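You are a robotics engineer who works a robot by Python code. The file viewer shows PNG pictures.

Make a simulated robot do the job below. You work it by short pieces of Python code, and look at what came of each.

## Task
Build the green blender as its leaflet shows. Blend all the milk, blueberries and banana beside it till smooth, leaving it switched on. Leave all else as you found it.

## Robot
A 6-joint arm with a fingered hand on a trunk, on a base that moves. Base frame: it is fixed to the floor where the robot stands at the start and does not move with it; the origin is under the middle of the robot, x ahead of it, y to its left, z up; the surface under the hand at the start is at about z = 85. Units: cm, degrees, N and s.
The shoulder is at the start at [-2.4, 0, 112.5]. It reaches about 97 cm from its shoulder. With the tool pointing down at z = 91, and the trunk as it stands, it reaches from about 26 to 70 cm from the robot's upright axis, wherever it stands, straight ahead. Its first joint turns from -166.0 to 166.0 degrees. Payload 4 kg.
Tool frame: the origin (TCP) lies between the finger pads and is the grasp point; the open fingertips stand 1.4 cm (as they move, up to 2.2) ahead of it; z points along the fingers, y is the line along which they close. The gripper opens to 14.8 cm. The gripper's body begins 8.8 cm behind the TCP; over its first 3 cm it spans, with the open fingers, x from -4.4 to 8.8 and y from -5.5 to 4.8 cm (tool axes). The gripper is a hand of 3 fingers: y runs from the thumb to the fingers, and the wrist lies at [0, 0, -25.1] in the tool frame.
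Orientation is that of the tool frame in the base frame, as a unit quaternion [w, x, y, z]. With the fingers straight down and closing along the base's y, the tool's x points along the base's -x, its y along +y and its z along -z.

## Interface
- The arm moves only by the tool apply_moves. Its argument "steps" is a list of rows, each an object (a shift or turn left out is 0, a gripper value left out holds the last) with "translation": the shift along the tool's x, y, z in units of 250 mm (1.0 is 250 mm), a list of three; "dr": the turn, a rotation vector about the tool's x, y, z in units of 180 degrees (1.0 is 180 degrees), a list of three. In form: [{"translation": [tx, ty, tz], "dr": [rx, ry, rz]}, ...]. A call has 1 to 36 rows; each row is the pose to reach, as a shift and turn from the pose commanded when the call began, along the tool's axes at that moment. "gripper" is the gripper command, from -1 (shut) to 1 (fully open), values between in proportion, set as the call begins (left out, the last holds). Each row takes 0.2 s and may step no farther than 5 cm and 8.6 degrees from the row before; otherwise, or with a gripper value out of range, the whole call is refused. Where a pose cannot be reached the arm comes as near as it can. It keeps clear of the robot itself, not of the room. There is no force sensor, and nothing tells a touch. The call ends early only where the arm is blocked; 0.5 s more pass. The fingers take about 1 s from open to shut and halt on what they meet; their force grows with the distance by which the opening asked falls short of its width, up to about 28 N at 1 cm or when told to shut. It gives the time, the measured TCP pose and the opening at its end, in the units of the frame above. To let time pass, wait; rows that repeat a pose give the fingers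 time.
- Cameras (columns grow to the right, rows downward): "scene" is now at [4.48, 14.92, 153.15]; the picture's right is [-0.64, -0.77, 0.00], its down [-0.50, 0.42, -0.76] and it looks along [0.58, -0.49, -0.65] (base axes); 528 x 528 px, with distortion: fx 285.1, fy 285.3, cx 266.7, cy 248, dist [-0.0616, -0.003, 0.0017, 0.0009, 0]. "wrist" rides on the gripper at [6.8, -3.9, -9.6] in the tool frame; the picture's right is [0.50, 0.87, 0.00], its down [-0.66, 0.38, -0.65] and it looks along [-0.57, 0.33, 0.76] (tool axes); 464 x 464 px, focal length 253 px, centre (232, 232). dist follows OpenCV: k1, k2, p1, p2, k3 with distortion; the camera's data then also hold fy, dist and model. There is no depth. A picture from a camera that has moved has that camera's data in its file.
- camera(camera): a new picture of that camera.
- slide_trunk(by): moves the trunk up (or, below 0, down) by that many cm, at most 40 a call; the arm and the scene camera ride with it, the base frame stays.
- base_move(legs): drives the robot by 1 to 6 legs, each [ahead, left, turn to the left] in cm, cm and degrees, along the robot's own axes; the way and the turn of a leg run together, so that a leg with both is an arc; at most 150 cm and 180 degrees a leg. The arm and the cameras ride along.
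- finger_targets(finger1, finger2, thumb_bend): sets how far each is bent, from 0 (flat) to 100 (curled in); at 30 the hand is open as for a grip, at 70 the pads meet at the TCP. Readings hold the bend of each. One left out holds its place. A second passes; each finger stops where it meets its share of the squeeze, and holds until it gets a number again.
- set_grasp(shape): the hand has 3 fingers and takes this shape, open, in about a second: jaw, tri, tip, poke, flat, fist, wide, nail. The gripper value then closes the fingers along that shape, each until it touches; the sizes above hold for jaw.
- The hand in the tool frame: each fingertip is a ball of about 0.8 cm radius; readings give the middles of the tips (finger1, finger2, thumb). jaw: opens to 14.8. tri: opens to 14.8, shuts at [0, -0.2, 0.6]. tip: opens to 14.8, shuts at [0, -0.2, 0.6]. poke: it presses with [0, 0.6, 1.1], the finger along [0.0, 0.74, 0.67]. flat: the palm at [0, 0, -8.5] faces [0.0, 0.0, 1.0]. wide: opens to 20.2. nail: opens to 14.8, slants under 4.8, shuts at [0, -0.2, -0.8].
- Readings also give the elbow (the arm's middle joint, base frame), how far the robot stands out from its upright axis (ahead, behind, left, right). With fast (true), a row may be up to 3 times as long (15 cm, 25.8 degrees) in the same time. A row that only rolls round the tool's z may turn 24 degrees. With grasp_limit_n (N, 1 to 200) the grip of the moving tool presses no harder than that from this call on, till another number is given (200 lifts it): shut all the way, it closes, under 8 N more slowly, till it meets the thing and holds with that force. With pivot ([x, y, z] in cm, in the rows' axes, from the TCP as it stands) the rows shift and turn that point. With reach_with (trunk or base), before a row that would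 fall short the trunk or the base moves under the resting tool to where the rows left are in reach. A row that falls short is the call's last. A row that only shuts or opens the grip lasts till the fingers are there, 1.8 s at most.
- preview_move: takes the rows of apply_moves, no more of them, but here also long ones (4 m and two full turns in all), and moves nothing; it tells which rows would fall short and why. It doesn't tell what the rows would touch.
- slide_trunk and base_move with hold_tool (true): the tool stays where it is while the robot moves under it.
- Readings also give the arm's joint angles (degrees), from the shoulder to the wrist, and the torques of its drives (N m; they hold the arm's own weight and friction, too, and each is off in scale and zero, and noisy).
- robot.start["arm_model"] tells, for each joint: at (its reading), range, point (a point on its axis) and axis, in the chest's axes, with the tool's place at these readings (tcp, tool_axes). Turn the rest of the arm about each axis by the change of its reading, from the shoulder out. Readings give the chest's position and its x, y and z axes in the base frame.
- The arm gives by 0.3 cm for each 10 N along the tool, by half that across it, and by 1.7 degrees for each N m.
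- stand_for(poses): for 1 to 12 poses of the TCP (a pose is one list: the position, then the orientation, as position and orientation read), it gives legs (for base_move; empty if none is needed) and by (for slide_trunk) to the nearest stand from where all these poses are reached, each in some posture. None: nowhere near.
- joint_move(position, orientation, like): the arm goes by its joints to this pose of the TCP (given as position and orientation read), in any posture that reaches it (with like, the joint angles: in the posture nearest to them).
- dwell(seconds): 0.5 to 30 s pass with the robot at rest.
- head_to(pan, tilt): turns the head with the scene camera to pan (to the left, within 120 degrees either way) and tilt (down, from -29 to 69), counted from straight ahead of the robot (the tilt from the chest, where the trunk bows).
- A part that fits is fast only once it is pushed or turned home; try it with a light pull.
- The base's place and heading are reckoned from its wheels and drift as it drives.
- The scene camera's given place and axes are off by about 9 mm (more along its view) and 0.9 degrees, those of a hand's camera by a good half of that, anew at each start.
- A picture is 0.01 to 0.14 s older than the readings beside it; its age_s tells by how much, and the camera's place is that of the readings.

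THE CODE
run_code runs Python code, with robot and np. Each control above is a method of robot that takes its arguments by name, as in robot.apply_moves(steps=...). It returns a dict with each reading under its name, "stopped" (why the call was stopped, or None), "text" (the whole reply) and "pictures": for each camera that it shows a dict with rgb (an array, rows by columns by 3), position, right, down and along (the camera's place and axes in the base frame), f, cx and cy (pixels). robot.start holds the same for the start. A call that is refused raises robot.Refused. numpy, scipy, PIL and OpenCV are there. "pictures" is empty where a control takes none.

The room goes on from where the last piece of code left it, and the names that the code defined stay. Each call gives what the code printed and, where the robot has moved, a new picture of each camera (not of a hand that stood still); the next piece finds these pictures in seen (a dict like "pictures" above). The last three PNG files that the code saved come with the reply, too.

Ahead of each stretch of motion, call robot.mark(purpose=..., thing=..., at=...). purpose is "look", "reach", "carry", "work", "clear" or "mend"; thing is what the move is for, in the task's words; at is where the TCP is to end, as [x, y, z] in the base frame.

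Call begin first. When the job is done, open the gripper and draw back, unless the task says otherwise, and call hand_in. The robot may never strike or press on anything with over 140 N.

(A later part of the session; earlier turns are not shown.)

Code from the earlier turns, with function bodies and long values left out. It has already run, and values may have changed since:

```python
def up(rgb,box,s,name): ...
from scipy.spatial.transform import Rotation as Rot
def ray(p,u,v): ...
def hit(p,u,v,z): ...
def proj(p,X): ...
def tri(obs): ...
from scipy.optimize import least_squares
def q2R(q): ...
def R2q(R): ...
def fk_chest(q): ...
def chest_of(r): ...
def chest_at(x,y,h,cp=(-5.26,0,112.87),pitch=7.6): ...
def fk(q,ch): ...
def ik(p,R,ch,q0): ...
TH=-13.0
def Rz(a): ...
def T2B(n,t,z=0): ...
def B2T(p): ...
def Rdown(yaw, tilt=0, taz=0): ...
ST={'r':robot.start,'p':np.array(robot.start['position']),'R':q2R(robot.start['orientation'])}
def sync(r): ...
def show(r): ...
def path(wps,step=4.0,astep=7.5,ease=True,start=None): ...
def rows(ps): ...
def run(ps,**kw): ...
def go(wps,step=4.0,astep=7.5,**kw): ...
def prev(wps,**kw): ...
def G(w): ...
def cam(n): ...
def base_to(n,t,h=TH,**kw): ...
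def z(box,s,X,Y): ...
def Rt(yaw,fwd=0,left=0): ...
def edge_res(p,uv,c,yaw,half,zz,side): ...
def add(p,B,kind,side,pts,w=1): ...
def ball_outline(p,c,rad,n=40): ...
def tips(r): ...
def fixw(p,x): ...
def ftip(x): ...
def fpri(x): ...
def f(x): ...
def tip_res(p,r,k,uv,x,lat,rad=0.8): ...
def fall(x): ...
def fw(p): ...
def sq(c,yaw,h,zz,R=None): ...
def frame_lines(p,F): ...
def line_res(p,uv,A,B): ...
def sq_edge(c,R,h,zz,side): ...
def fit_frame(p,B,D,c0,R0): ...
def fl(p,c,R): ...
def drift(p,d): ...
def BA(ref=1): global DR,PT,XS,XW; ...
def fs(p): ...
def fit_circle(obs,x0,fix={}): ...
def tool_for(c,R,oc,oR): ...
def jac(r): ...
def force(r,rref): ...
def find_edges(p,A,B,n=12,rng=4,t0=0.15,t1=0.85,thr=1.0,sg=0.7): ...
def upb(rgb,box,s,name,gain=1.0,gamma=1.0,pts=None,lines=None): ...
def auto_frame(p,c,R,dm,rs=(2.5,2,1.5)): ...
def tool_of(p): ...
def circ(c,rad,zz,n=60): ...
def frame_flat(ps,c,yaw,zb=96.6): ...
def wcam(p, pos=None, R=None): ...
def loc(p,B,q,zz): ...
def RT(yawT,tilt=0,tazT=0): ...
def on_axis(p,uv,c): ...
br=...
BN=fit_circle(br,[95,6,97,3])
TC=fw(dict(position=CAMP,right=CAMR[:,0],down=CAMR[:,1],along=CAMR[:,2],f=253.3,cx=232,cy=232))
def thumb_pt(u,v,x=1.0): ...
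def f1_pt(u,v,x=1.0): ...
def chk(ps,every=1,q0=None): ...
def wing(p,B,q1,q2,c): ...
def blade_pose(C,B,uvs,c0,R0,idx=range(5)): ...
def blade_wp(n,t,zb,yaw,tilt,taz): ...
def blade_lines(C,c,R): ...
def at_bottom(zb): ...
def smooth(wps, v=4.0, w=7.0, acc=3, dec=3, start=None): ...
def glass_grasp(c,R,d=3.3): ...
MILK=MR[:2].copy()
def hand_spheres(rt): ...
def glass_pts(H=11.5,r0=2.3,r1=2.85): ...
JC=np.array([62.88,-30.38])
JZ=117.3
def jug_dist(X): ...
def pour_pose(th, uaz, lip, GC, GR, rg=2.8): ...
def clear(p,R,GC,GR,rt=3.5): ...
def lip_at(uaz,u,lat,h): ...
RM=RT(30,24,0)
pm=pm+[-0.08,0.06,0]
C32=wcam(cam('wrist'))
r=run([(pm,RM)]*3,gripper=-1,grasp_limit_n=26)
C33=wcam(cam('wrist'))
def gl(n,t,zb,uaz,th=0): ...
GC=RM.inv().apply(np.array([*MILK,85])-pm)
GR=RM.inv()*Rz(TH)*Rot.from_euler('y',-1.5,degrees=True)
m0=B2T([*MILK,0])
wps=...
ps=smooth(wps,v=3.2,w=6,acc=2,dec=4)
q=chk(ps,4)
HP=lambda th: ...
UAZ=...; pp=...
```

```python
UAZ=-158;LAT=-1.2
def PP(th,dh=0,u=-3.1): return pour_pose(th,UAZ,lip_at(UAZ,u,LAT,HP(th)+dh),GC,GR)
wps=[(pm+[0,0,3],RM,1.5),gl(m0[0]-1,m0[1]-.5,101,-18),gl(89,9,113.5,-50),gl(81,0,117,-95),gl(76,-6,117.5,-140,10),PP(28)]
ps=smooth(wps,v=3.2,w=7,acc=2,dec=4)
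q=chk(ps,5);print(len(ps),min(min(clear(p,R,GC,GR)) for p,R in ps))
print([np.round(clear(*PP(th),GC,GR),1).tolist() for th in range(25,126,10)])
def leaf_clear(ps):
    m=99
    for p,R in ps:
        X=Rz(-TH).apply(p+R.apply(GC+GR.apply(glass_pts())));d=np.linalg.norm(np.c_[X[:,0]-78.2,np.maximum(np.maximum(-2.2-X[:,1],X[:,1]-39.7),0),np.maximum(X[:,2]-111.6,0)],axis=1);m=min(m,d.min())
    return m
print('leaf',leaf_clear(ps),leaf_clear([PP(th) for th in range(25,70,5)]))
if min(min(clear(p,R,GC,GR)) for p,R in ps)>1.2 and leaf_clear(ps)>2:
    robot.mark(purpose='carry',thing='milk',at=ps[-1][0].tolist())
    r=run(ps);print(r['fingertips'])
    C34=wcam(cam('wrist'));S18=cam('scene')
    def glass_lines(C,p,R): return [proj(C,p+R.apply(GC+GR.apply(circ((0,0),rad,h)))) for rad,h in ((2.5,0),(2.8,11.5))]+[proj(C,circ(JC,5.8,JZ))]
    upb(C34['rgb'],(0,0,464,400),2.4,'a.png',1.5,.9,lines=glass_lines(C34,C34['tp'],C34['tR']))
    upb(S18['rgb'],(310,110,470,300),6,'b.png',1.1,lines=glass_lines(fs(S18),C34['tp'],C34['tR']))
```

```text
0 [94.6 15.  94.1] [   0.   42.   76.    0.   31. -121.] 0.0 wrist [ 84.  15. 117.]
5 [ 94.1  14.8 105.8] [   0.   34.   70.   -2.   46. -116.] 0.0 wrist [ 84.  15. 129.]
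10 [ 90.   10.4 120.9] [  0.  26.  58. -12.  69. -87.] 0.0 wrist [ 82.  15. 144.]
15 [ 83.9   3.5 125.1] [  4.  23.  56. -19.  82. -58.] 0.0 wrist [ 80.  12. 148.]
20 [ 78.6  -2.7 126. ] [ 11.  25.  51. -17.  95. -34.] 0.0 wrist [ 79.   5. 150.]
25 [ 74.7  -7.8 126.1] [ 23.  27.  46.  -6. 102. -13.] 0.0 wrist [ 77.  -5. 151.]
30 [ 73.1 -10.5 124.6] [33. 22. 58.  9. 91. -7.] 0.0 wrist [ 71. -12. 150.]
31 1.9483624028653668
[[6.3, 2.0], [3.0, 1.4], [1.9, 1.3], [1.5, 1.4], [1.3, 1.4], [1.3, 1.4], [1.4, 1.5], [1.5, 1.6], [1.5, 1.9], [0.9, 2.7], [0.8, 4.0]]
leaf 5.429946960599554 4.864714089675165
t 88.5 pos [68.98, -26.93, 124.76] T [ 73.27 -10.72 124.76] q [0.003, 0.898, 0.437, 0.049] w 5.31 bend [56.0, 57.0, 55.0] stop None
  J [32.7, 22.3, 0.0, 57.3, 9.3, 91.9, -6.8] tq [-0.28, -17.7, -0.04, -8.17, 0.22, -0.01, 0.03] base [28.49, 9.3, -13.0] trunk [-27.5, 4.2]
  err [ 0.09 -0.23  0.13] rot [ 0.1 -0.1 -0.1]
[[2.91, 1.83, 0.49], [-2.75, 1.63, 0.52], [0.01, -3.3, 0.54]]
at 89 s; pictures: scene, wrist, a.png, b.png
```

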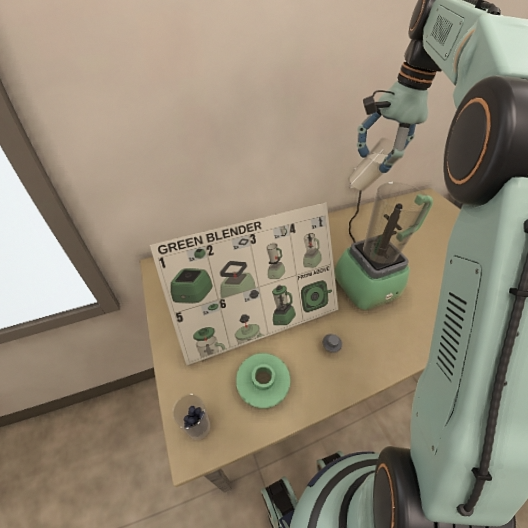

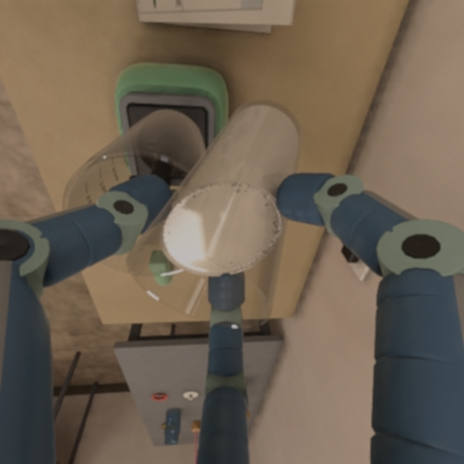

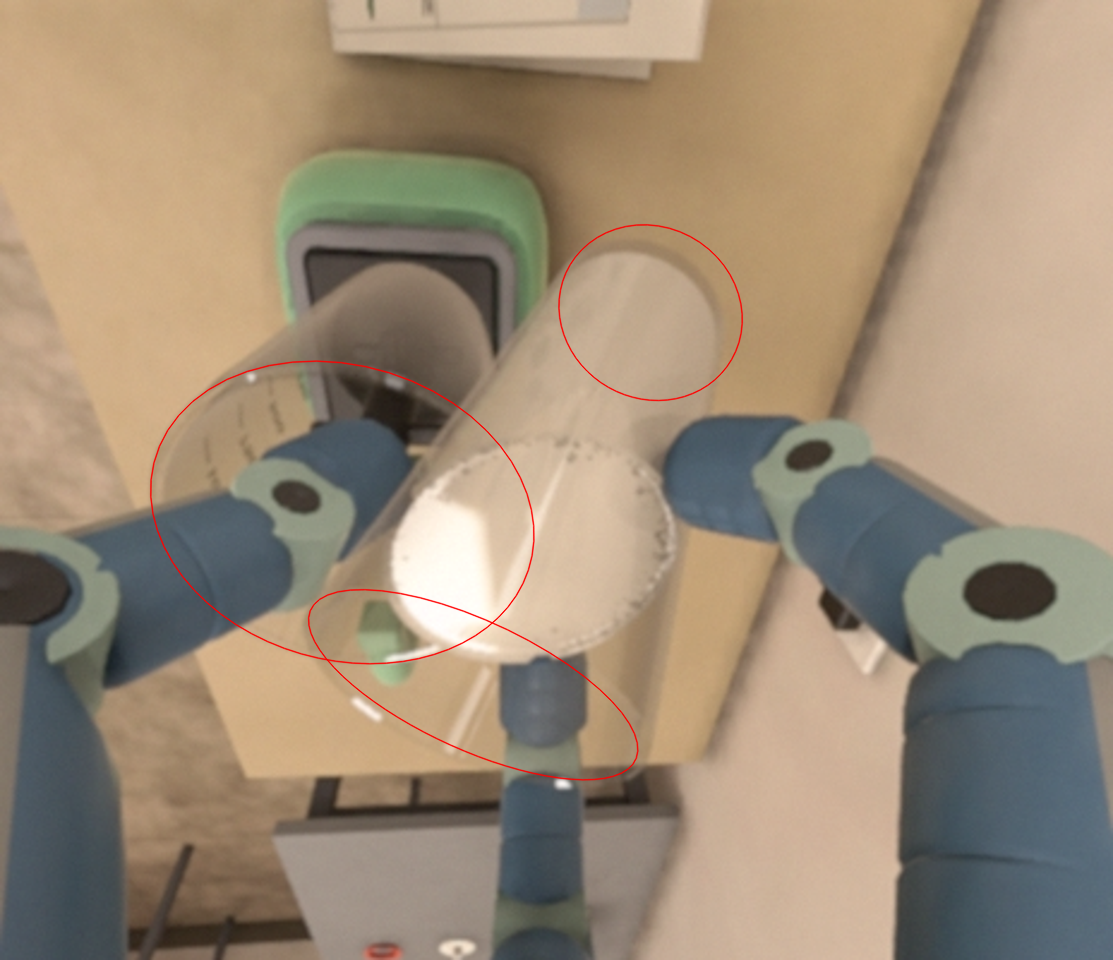

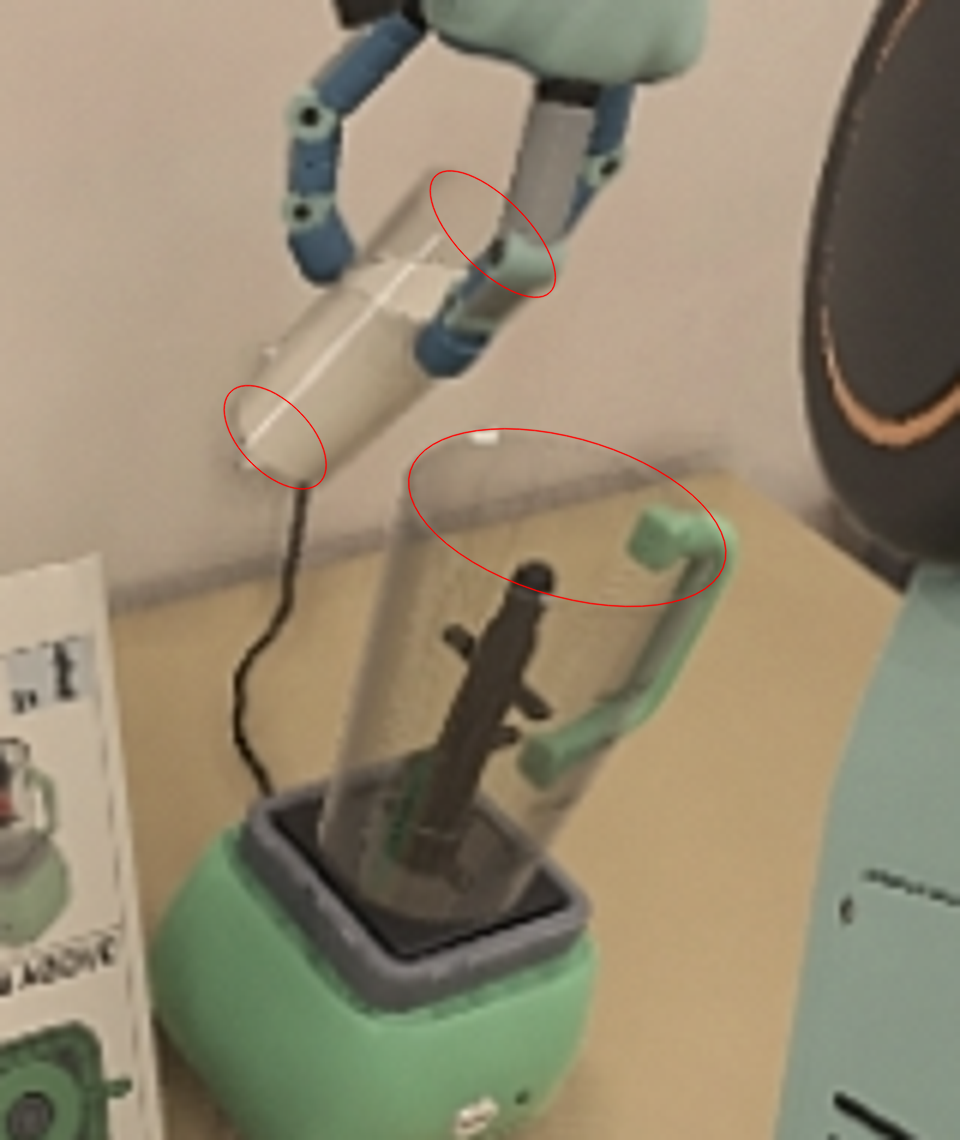

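```python
def fit_glass(B,sil,bot,rim,GC0,GR0,r0=2.5,r1=2.82,H=11.5):
    def pose(x): 
        R=GR0*Rot.from_rotvec(np.radians([x[3],x[4],0]));mid=GC0+GR0.apply([0,0,8.2])+x[:3];return mid-R.apply([0,0,8.2]),R
    def f(x):
        c,R=pose(x);e=[]
        for q in sil:
            o,d=ray(TC,*z(*B,*q));o=R.inv().apply(o-c);d=R.inv().apply(d);k=-(o[:2]@d[:2])/(d[:2]@d[:2]);X=o+k*d;e.append(np.linalg.norm(X[:2])-(r0+(r1-r0)*X[2]/H))
        for pts,h,rad in((bot,0,r0),(rim,H,r1)):
            for q in pts:
                o,d=ray(TC,*z(*B,*q));cc=c+R.apply(circ((0,0),rad,h,360));e.append(np.linalg.norm(np.cross(cc-o,d),axis=1).min())
        return np.r_[e,x[:3]*0.1]
    s=least_squares(f,np.zeros(5),diff_step=None,x_scale=[.1,.1,.1,1,1]);print(s.x,np.round(s.fun,2));return pose(s.x)
GC,GR=fit_glass(((0,0),2.4),[(545,295),(480,385),(420,470),(340,580),(722,340),(705,440),(680,570),(652,730)],[(580,255),(620,243),(670,253),(708,290)],[(365,708),(563,783),(630,775),(305,625)],GC,GR)
print('alpha',np.degrees(np.arccos(-GR.apply([0,0,1])[2])),'lip',GC+GR.apply([2.8,0,11.5]))
upb(C34['rgb'],(0,0,464,400),2.4,'a.png',1.5,.9,lines=glass_lines(C34,C34['tp'],C34['tR']))
print([np.round(clear(*PP(th),GC,GR),1).tolist() for th in range(25,126,10)])
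chk([PP(th) for th in range(35,126,10)],3)
```

```text
[-0.16  0.03 -0.02  0.69 -3.54] [-0.01 -0.01 -0.03 -0.02 -0.    0.02 -0.01  0.01  0.02  0.02  0.02  0.03
  0.01  0.03  0.01  0.06 -0.02  0.   -0.  ]
alpha 18.9700362477962 lip [-3.24 -1.84 -1.68]
[[6.1, 2.0], [2.9, 1.4], [1.9, 1.3], [1.5, 1.4], [1.4, 1.4], [1.4, 1.4], [1.5, 1.5], [1.6, 1.6], [1.3, 1.9], [0.4, 2.7], [0.2, 4.0]]
0 [ 73.2 -10.3 122.5] [ 37.  18.  69.  20.  82. -14.] 0.0 wrist [ 68. -15. 147.]
3 [ 73.  -10.5 121.5] [ 49.  16.  88.  54.  75. -41.] 0.0 wrist [ 58. -21. 139.]
6 [ 72.  -11.2 122. ] [ 57.  21.  99.  83.  87. -65.] 0.0 wrist [ 52. -25. 128.]
9 [ 70.4 -12.3 124.9] [ 57.  30. 104. 103. 108. -76.] 0.0 wrist [ 51. -26. 118.]
at 89 s; pictures: a.png
```

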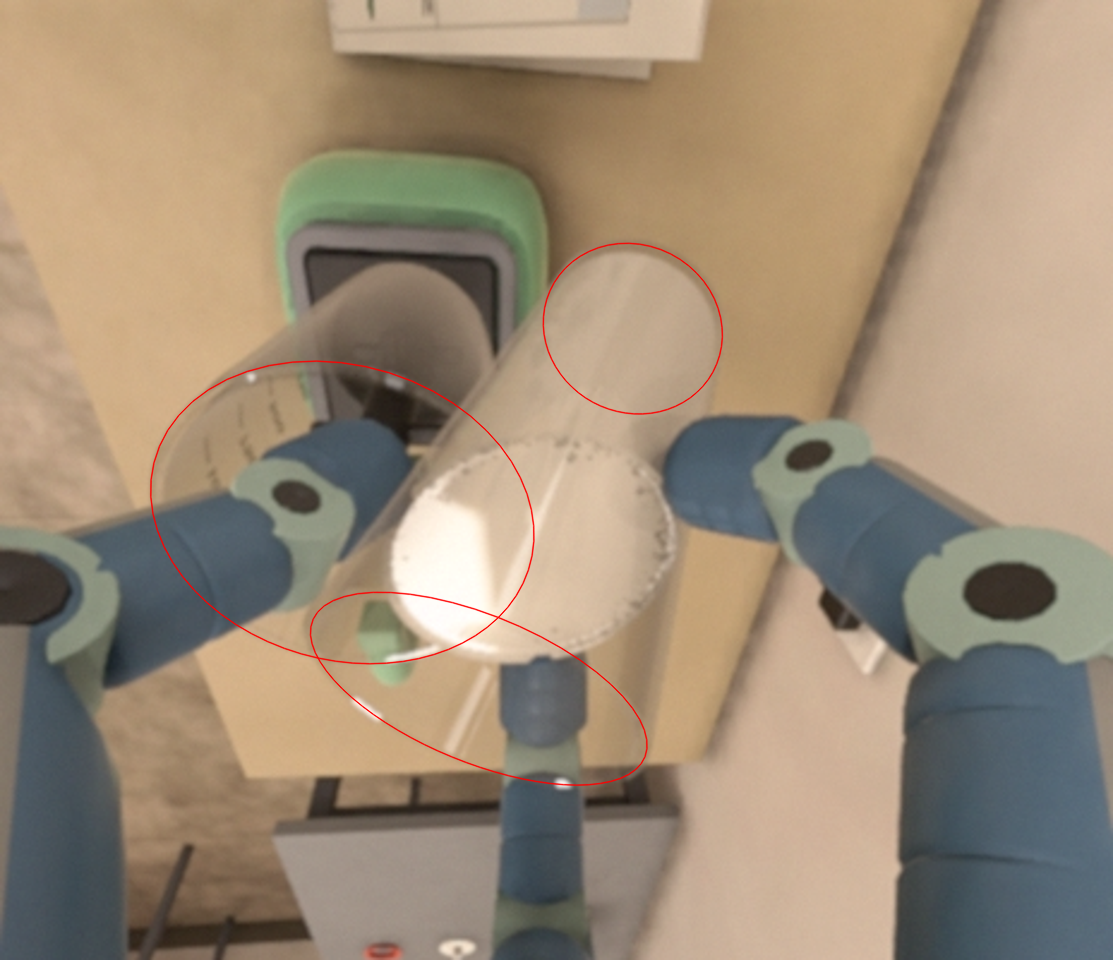

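```python
robot.mark(purpose='work',thing='milk',at=PP(108)[0].tolist())
ths=[30,33,37,41,44,47,49.5,52,54.5,57,59.5,62,64,66]
r=run([PP(t,0.2) for t in ths]);print(r['fingertips'])
C35=wcam(cam('wrist'));S19=cam('scene')
upb(C35['rgb'],(0,0,464,400),2.4,'a.png',1.5,.9,lines=glass_lines(C35,C35['tp'],C35['tR']))
upb(S19['rgb'],(310,110,470,300),6,'b.png',1.1)
```

```text
t 91.6 pos [68.97, -26.64, 121.78] T [ 73.19 -10.44 121.78] q [0.024, 0.824, 0.404, 0.397] w 5.3 bend [56.0, 57.0, 55.0] stop None
  J [49.4, 15.7, 0.0, 87.6, 54.9, 75.4, -40.9] tq [0.14, -15.49, -0.8, -7.7, 1.1, 0.23, 0.03] base [28.49, 9.3, -13.0] trunk [-27.5, 4.2]
  err [ 0.2  -0.    0.05] rot [-0.03  0.19 -0.27]
[[2.91, 1.83, 0.49], [-2.75, 1.63, 0.52], [0.01, -3.3, 0.54]]
at 92 s; pictures: scene, wrist, a.png, b.png
```

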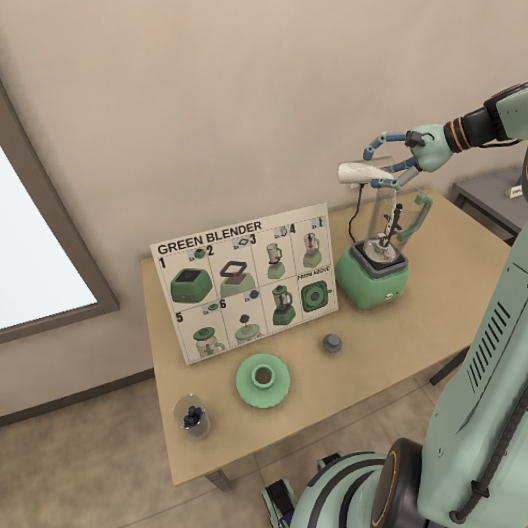

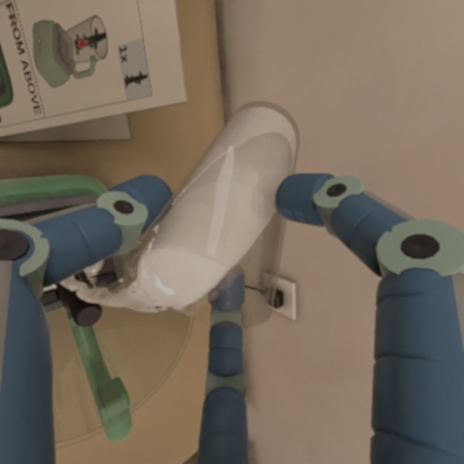

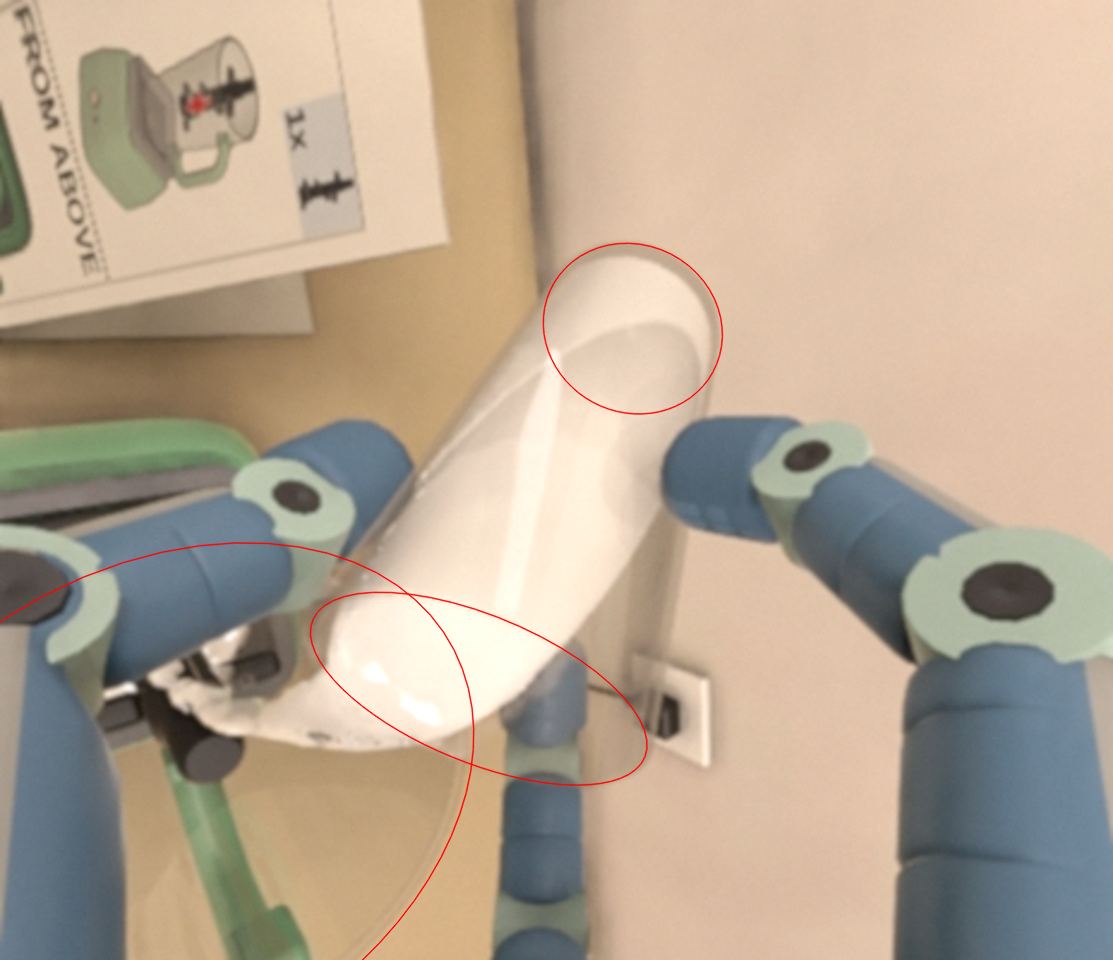

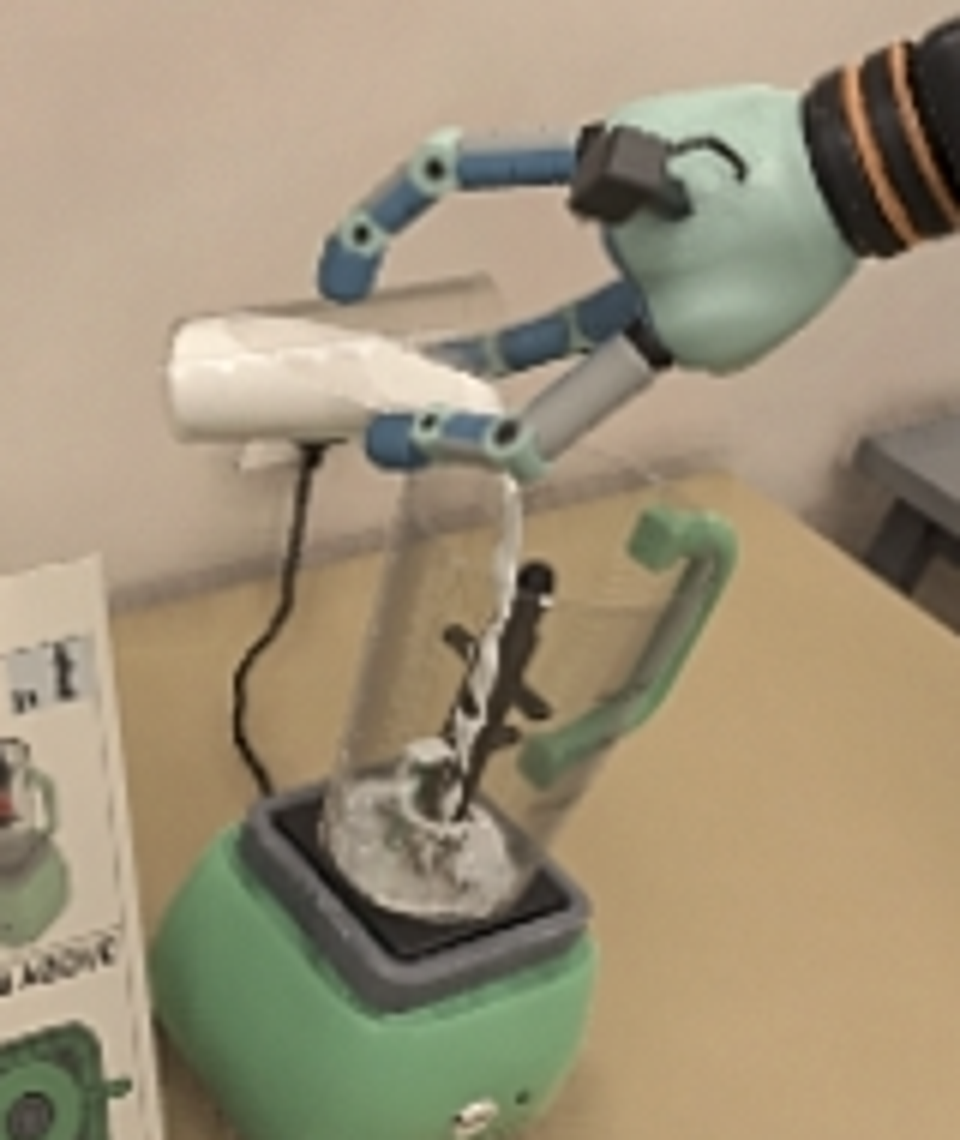

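```python
ths=list(np.arange(68,97,2.0))+[99,102,105,108,111,113]
r=run([PP(t,np.interp(t,[100,113],[0.2,0.8])) for t in ths]+[PP(113,.8)]*8);print(r['fingertips'])
C36=wcam(cam('wrist'));S20=cam('scene')
upb(C36['rgb'],(0,0,464,464),2.4,'a.png',1.5,.9)
upb(S20['rgb'],(310,110,490,320),5.4,'b.png',1.1)
```

```text
t 100.3 pos [66.81, -27.66, 123.98] T [ 71.32 -11.92 123.98] q [0.05, 0.61, 0.303, 0.73] w 5.3 bend [56.0, 57.0, 55.0] stop None
  J [58.0, 26.4, 0.0, 102.2, 95.6, 99.5, -72.6] tq [0.26, -17.33, 0.34, -5.7, 0.9, 0.68, 0.04] base [28.49, 9.29, -13.0] trunk [-27.5, 4.2]
  err [ 0.22 -0.14  0.07] rot [-0.01 -0.07 -0.16]
[[2.91, 1.83, 0.49], [-2.73, 1.65, 0.53], [0.01, -3.3, 0.54]]
at 100 s; pictures: scene, wrist, a.png, b.png
```

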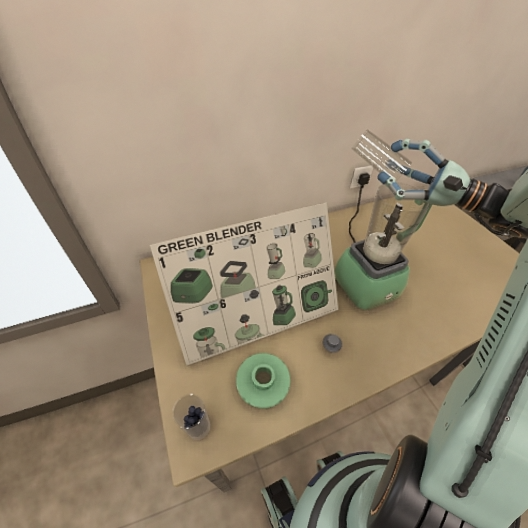

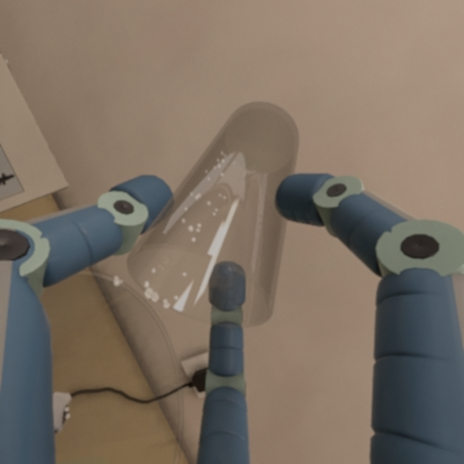

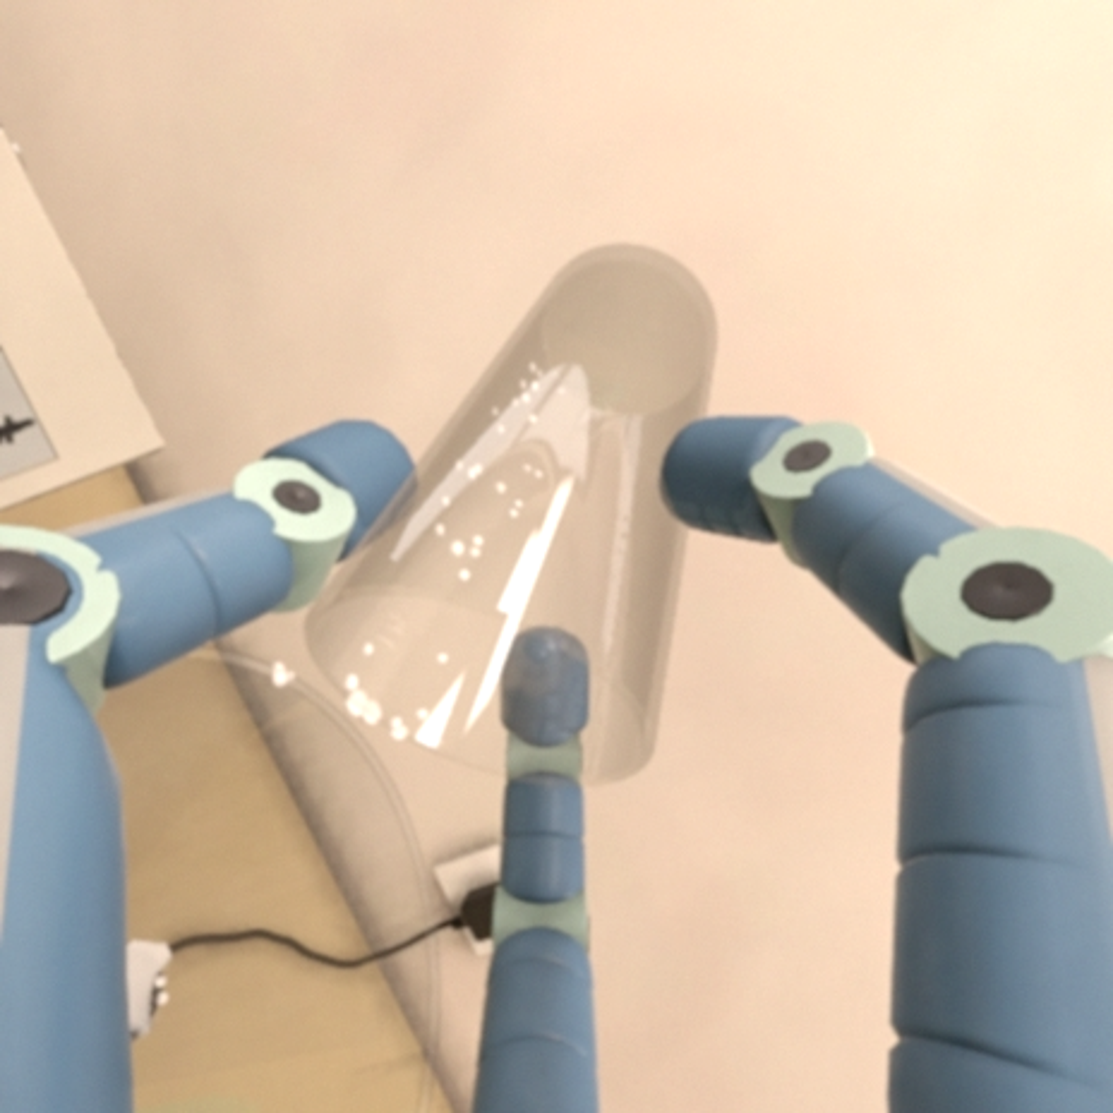

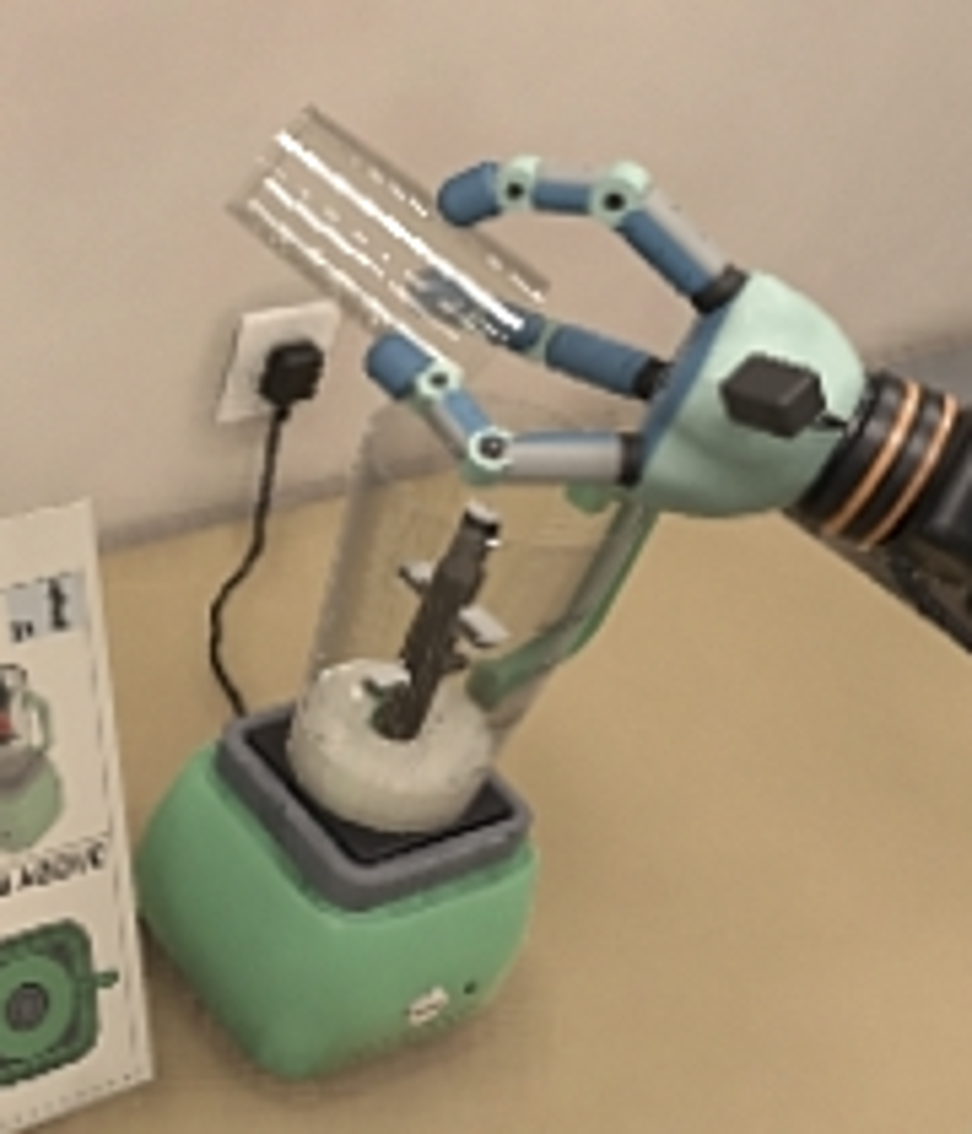

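```python
def put_back(c,uaz0,via):
    pd,Rd=tool_for([c[0],c[1],85],Rz(uaz0),GC,GR)
    up_=[(*PP(t,np.interp(t,[100,113,125,135],[0.6,0.9,1.2,1.5])),) for t in (95,75,55,35)]
    return pd,Rd,up_+via
pd,Rd=tool_for([*MILK,85],Rz(TH),GC,GR)
wps=[PP(t,0.8) for t in (100,80,60,40,28)]+[gl(76,-6,118,-140,10),gl(81,0,117,-95),gl(89,9,113.5,-50),gl(m0[0]-1,m0[1]-.5,101,-18),(pd+[0,0,3],Rd),(pd+[0,0,0.5],Rd,1.2)]
ps=smooth(wps,v=4.2,w=8.2,acc=2,dec=2)
chk(ps,8);print(len(ps),min(min(clear(p,R,GC,GR)) for p,R in ps),leaf_clear(ps))
robot.mark(purpose='carry',thing='milk glass',at=pd.tolist())
r=run(ps);rr0=r
C37=wcam(cam('wrist'))
upb(C37['rgb'],(30,30,430,380),2.6,'a.png',1.5,.9,lines=glass_lines(C37,C37['tp'],C37['tR'])[:2])
```

```text
0 [ 71.2 -11.7 123.7] [ 58.  25. 102.  94.  98. -72.] 0.0 wrist [ 51. -26. 123.]
8 [ 73.2 -10.3 122.6] [ 43.  16.  77.  35.  78. -24.] 0.0 wrist [ 63. -18. 144.]
16 [ 77.3  -4.2 126.4] [ 16.  27.  46. -11. 100. -30.] 0.0 wrist [ 79.   1. 151.]
24 [ 87.7   7.8 123. ] [  2.  28.  51. -13.  80. -78.] 0.0 wrist [ 82.  14. 147.]
32 [94.7 14.9 96.5] [   0.   43.   68.   -1.   43. -120.] 0.0 wrist [ 87.  15. 120.]
35 [94.7 14.9 94.2] [   0.   45.   69.   -1.   40. -120.] 0.0 wrist [ 87.  15. 118.]
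36 1.6346214674406794 5.382040893407415
t 107.8 pos [95.86, -6.84, 94.24] T [94.94 14.9  94.24] q [0.152, -0.148, 0.975, -0.07] w 5.22 bend [57.0, 57.0, 55.0] stop None
  J [0.2, 44.7, 0.0, 68.5, -1.3, 40.0, -119.6] tq [-1.36, -23.5, 0.31, -6.74, 0.06, -0.36, 0.13] base [28.49, 9.3, -13.0] trunk [-27.5, 4.2]
  err [ 0.21 -0.09  0.04] rot [-0.47 -0.17  0.06]
at 108 s; pictures: scene, wrist, a.png
```

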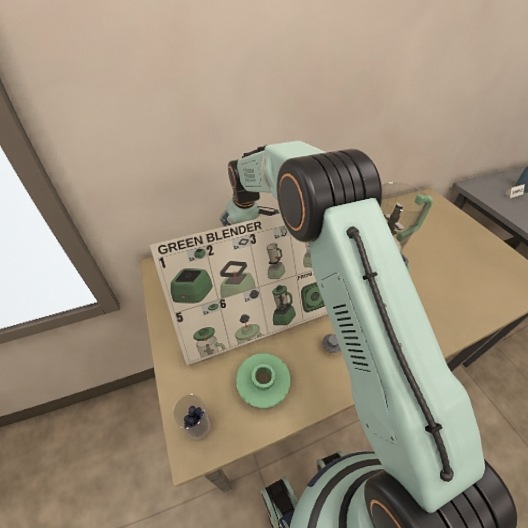

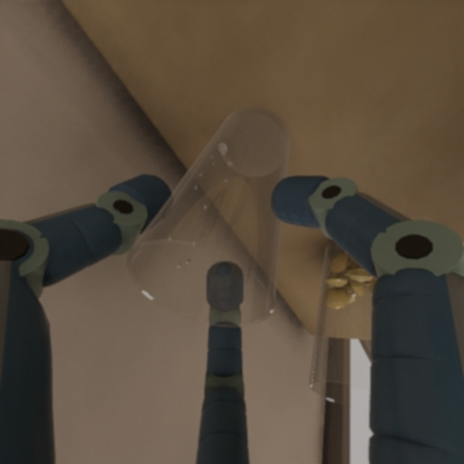

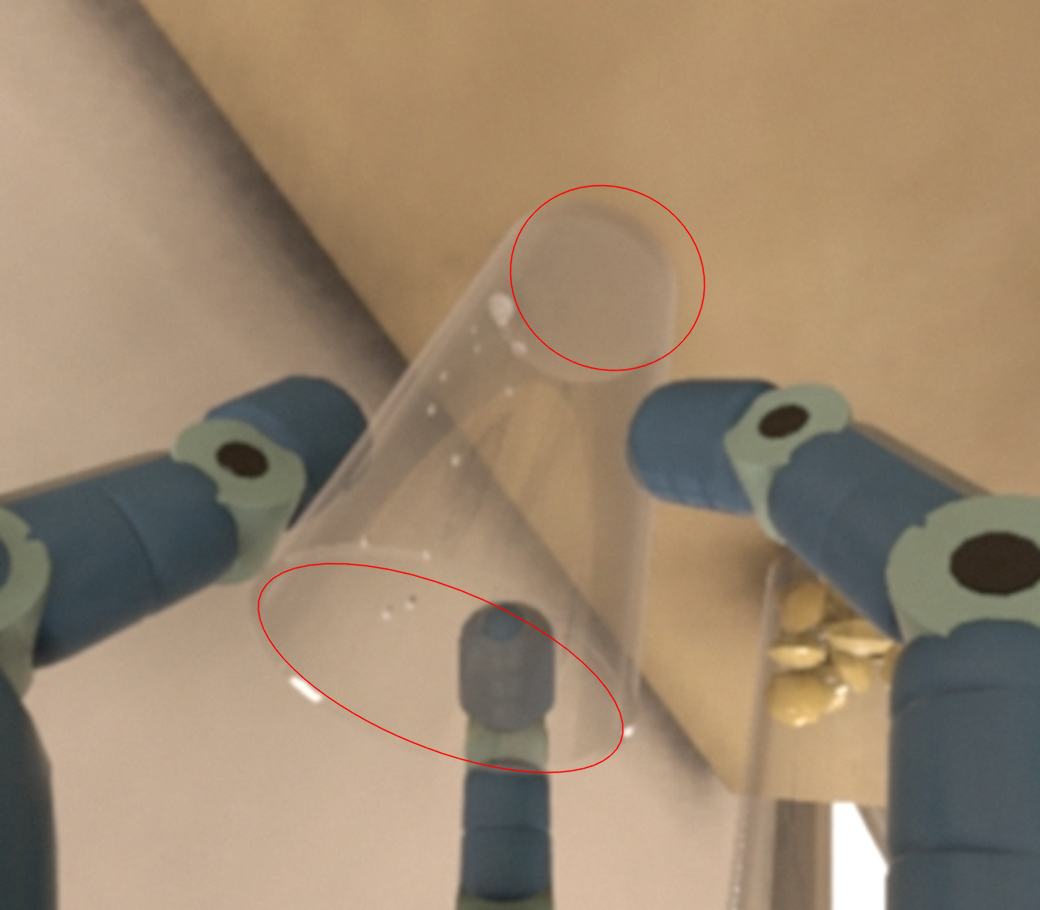

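```python
GC,GR=fit_glass(((30,30),2.6),[(505,240),(440,325),(380,410),(300,535),(677,300),(668,365),(652,540),(640,690)],[(530,212),(575,199),(620,207),(660,242)],[(305,688),(628,732),(257,600)],GC,GR)
print('alpha',np.degrees(np.arccos(-GR.apply([0,0,1])[2])),'bottom',C37['tp']+C37['tR'].apply(GC))
pd,Rd=tool_for([*MILK,85],Rz(TH),GC,GR);pd+=[-.1,.05,0];print(pd)
r=go([(pd+[0,0,0.4],Rd),(pd+[0,0,-0.15],Rd,0.3)],astep=3);print(force(r,rr0))
robot.mark(purpose='clear',thing='milk glass',at=(pd+[0,0,10]).tolist())
r=run([(pd+[0,0,-.15],Rd)]*2+[(pd+[0,0,h],Rd) for h in (0.2,1,2.5,4.5,7,9)],gripper=G(9.5))
C38=wcam(cam('wrist'))
upb(C38['rgb'],(100,0,420,330),3.2,'a.png',1.5,.9,lines=[proj(C38,circ(MILK,2.8,96.5)),proj(C38,circ(MILK,2.5,85)),proj(C38,circ(BN,2.8,96.5))])
```

```text
[-0.03 -0.08  0.07  0.86 -4.62] [-0.09  0.03  0.04 -0.04  0.   -0.05 -0.02  0.03  0.02  0.01  0.04  0.01
  0.01  0.01  0.01 -0.   -0.01  0.01]
alpha 14.41384030923331 bottom [96.71 -6.87 85.51]
[95.53 -6.63 93.77]
t 109.0 pos [95.8, -6.64, 93.83] T [94.84 15.08 93.83] q [0.113, -0.151, 0.98, -0.06] w 5.22 bend [57.0, 57.0, 55.0] stop None
  J [-0.1, 47.9, 0.0, 62.1, -2.1, 47.9, -119.1] tq [-1.18, -23.22, -0.06, -6.86, -0.01, -0.37, 0.13] base [28.49, 9.3, -13.0] trunk [-27.5, 4.2]
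  err [ 0.27 -0.01  0.21] rot [-0.21 -0.23  0.2 ]
[-0.04  0.35  0.12]
t 111.8 pos [95.59, -6.65, 102.94] T [ 94.64  15.02 102.94] q [0.113, -0.151, 0.98, -0.06] w 9.48 bend [45.0, 44.0, 45.0] stop None
  J [-0.1, 42.4, 0.0, 57.0, -1.8, 58.4, -119.5] tq [-1.04, -22.08, -0.31, -7.66, 0.07, -0.26, -0.02] base [28.49, 9.3, -13.0] trunk [-27.5, 4.2]
  err [ 0.06 -0.02  0.17] rot [-0.21 -0.23  0.2 ]
at 112 s; pictures: scene, wrist, a.png
```

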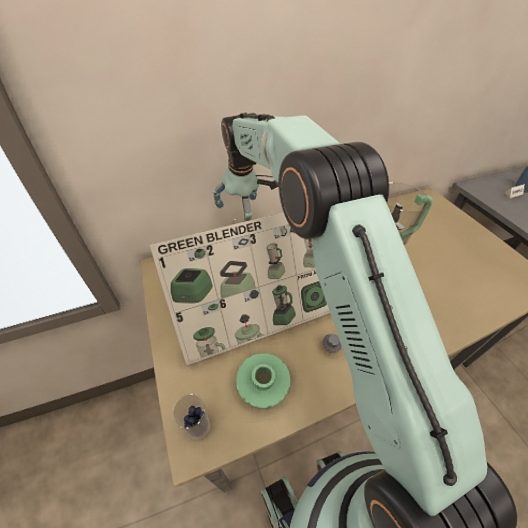

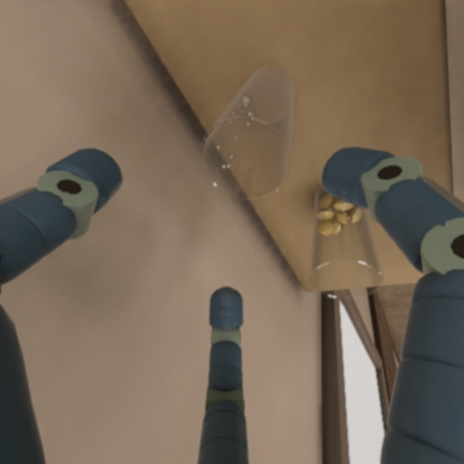

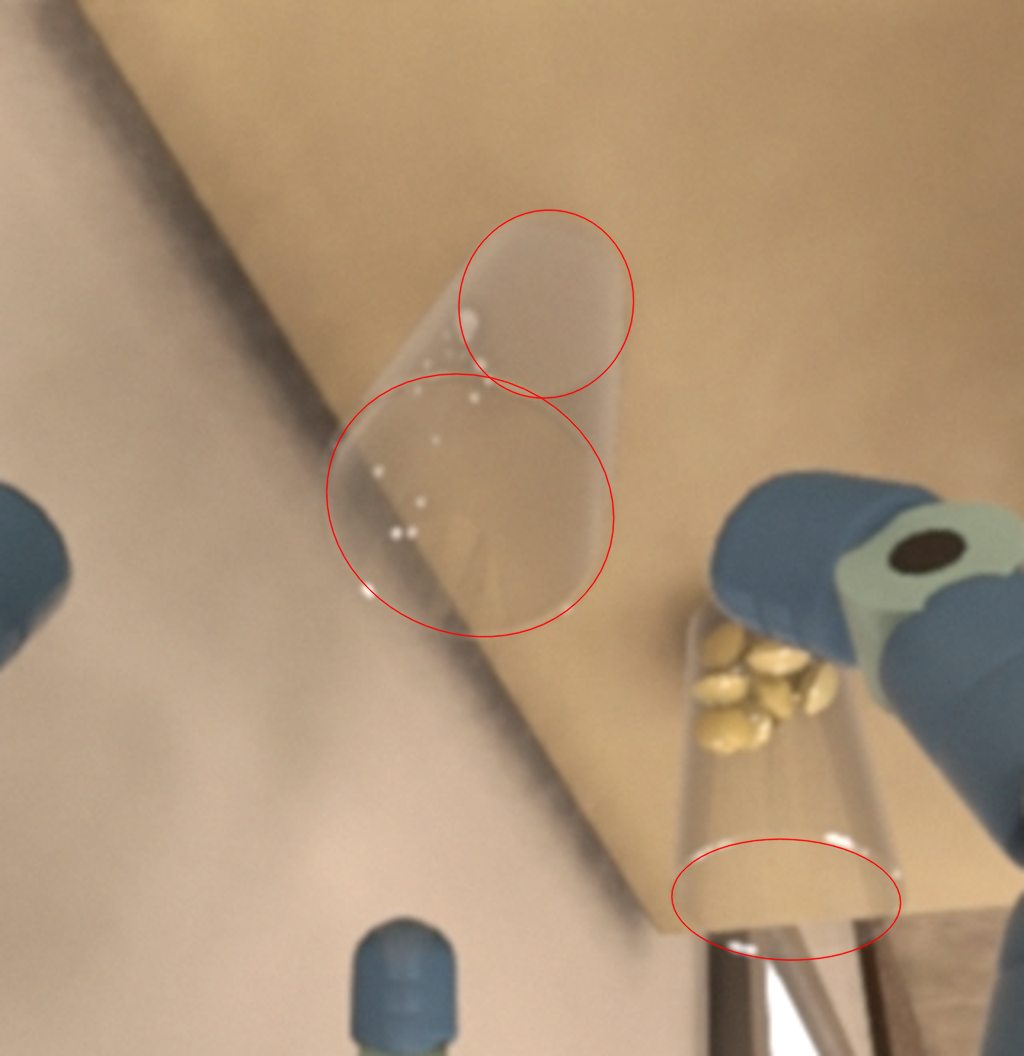

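```python
Bh=((100,0),3.2)
br2=[(C38,z(*Bh,*q)) for q in [(838,840),(897,874),(740,947),(715,847),(678,880)]]
BN=fit_circle(br2+br[:5],[96.4,7,96.5,2.8])
for al,d in ((17,3.3),(17,4.4),(22,4.4)):
    R_=RT(30,al,0);p_=glass_grasp([0,0],R_,d);gc=R_.inv().apply(np.array([0,0,85])-p_);gr=R_.inv()*Rz(TH)
    o=[]
    for th in (95,105,115,125,135,145):
        oo=[]
        for u in (-3,-1.5):
            for h in np.arange(-1,16,.25):
                if min(clear(*pour_pose(th,UAZ,lip_at(UAZ,u,-1,h),gc,gr),gc,gr))>0.6:break
            oo.append(float(h))
        o.append((th,oo))
    print(al,d,o)
BAN=BN[:2].copy();BAZ=32
RN=RT(30+BAZ,23,BAZ);pn=glass_grasp(BAN,RN,4.3)
def leaf_arm(p,R):
    q,e=ik(p,R,chest_of(ST['r']),ST['r']['joint angles']);P_=fk(q,chest_of(ST['r']))[2]
    X=Rz(-TH).apply(np.vstack([np.linspace(P_[3],P_[5],30),np.linspace(P_[5],p,30)]))
    return q.round(0),np.linalg.norm(np.c_[X[:,0]-78.1,np.maximum(np.maximum(-2.2-X[:,1],X[:,1]-39.7),0),X[:,2]-111.6],axis=1).min().round(1)
print(leaf_arm(pm,RM),leaf_arm(pn,RN),leaf_arm(glass_grasp(BAN,RT(72,23,42),4.3),RT(72,23,42)),leaf_arm(glass_grasp(BAN,RT(62,21,32),4.3),RT(62,21,32)))
```

```text
circle [96.45  7.2  96.19  2.8 ] T [92.36 28.71 96.19] 0.09
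17 3.3 [(95, [0.75, 0.75]), (105, [1.25, 1.25]), (115, [2.75, 2.5]), (125, [4.5, 4.0]), (135, [6.25, 5.5]), (145, [8.5, 7.5])]
17 4.4 [(95, [0.5, 0.5]), (105, [1.0, 1.0]), (115, [2.5, 2.25]), (125, [4.0, 3.75]), (135, [6.0, 5.25]), (145, [8.25, 7.25])]
22 4.4 [(95, [0.5, 0.5]), (105, [0.25, 0.5]), (115, [1.5, 1.5]), (125, [3.0, 2.75]), (135, [4.5, 4.0]), (145, [6.75, 5.75])]
(array([   0.,   42.,    0.,   76.,    0.,   30., -121.]), np.float64(7.5)) (array([  -8.,   43.,    0.,   76.,   15.,   33., -156.]), np.float64(6.6)) (array([  -6.,   44.,    0.,   73.,   21.,   38., -171.]), np.float64(7.0)) (array([  -8.,   44.,    0.,   74.,   13.,   36., -153.]), np.float64(7.1))
at 112 s; pictures: none, as the robot has not moved
```

```python
RN=RT(62,21,32);pn=glass_grasp(BAN,RN,4.3)
robot.mark(purpose='reach',thing='banana',at=pn.tolist())
r=run(smooth([(T2B(93,24,103.5),RT(50,18,20)),(pn+[0,0,8.5],RN)],v=3.5,acc=1,dec=2))
C39=wcam(cam('wrist'))
upb(C39['rgb'],(100,0,420,330),3.2,'a.png',1.5,.9,lines=[proj(C39,circ(BAN,2.8,96.5)),proj(C39,circ(BAN,2.5,85))])
```

```text
t 113.7 pos [96.47, 7.25, 101.4] T [ 92.37  28.77 101.4 ] q [0.181, -0.407, 0.895, -0.019] w 9.48 bend [45.0, 44.0, 45.0] stop None
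  J [-8.0, 37.9, 0.0, 69.9, 10.1, 45.8, -150.0] tq [-1.59, -21.72, 0.02, -6.89, 0.3, -0.38, -0.08] base [28.49, 9.29, -13.0] trunk [-27.5, 4.2]
  err [0.22 0.12 0.14] rot [-0.16 -0.03 -0.12]
at 114 s; pictures: scene, wrist, a.png
```

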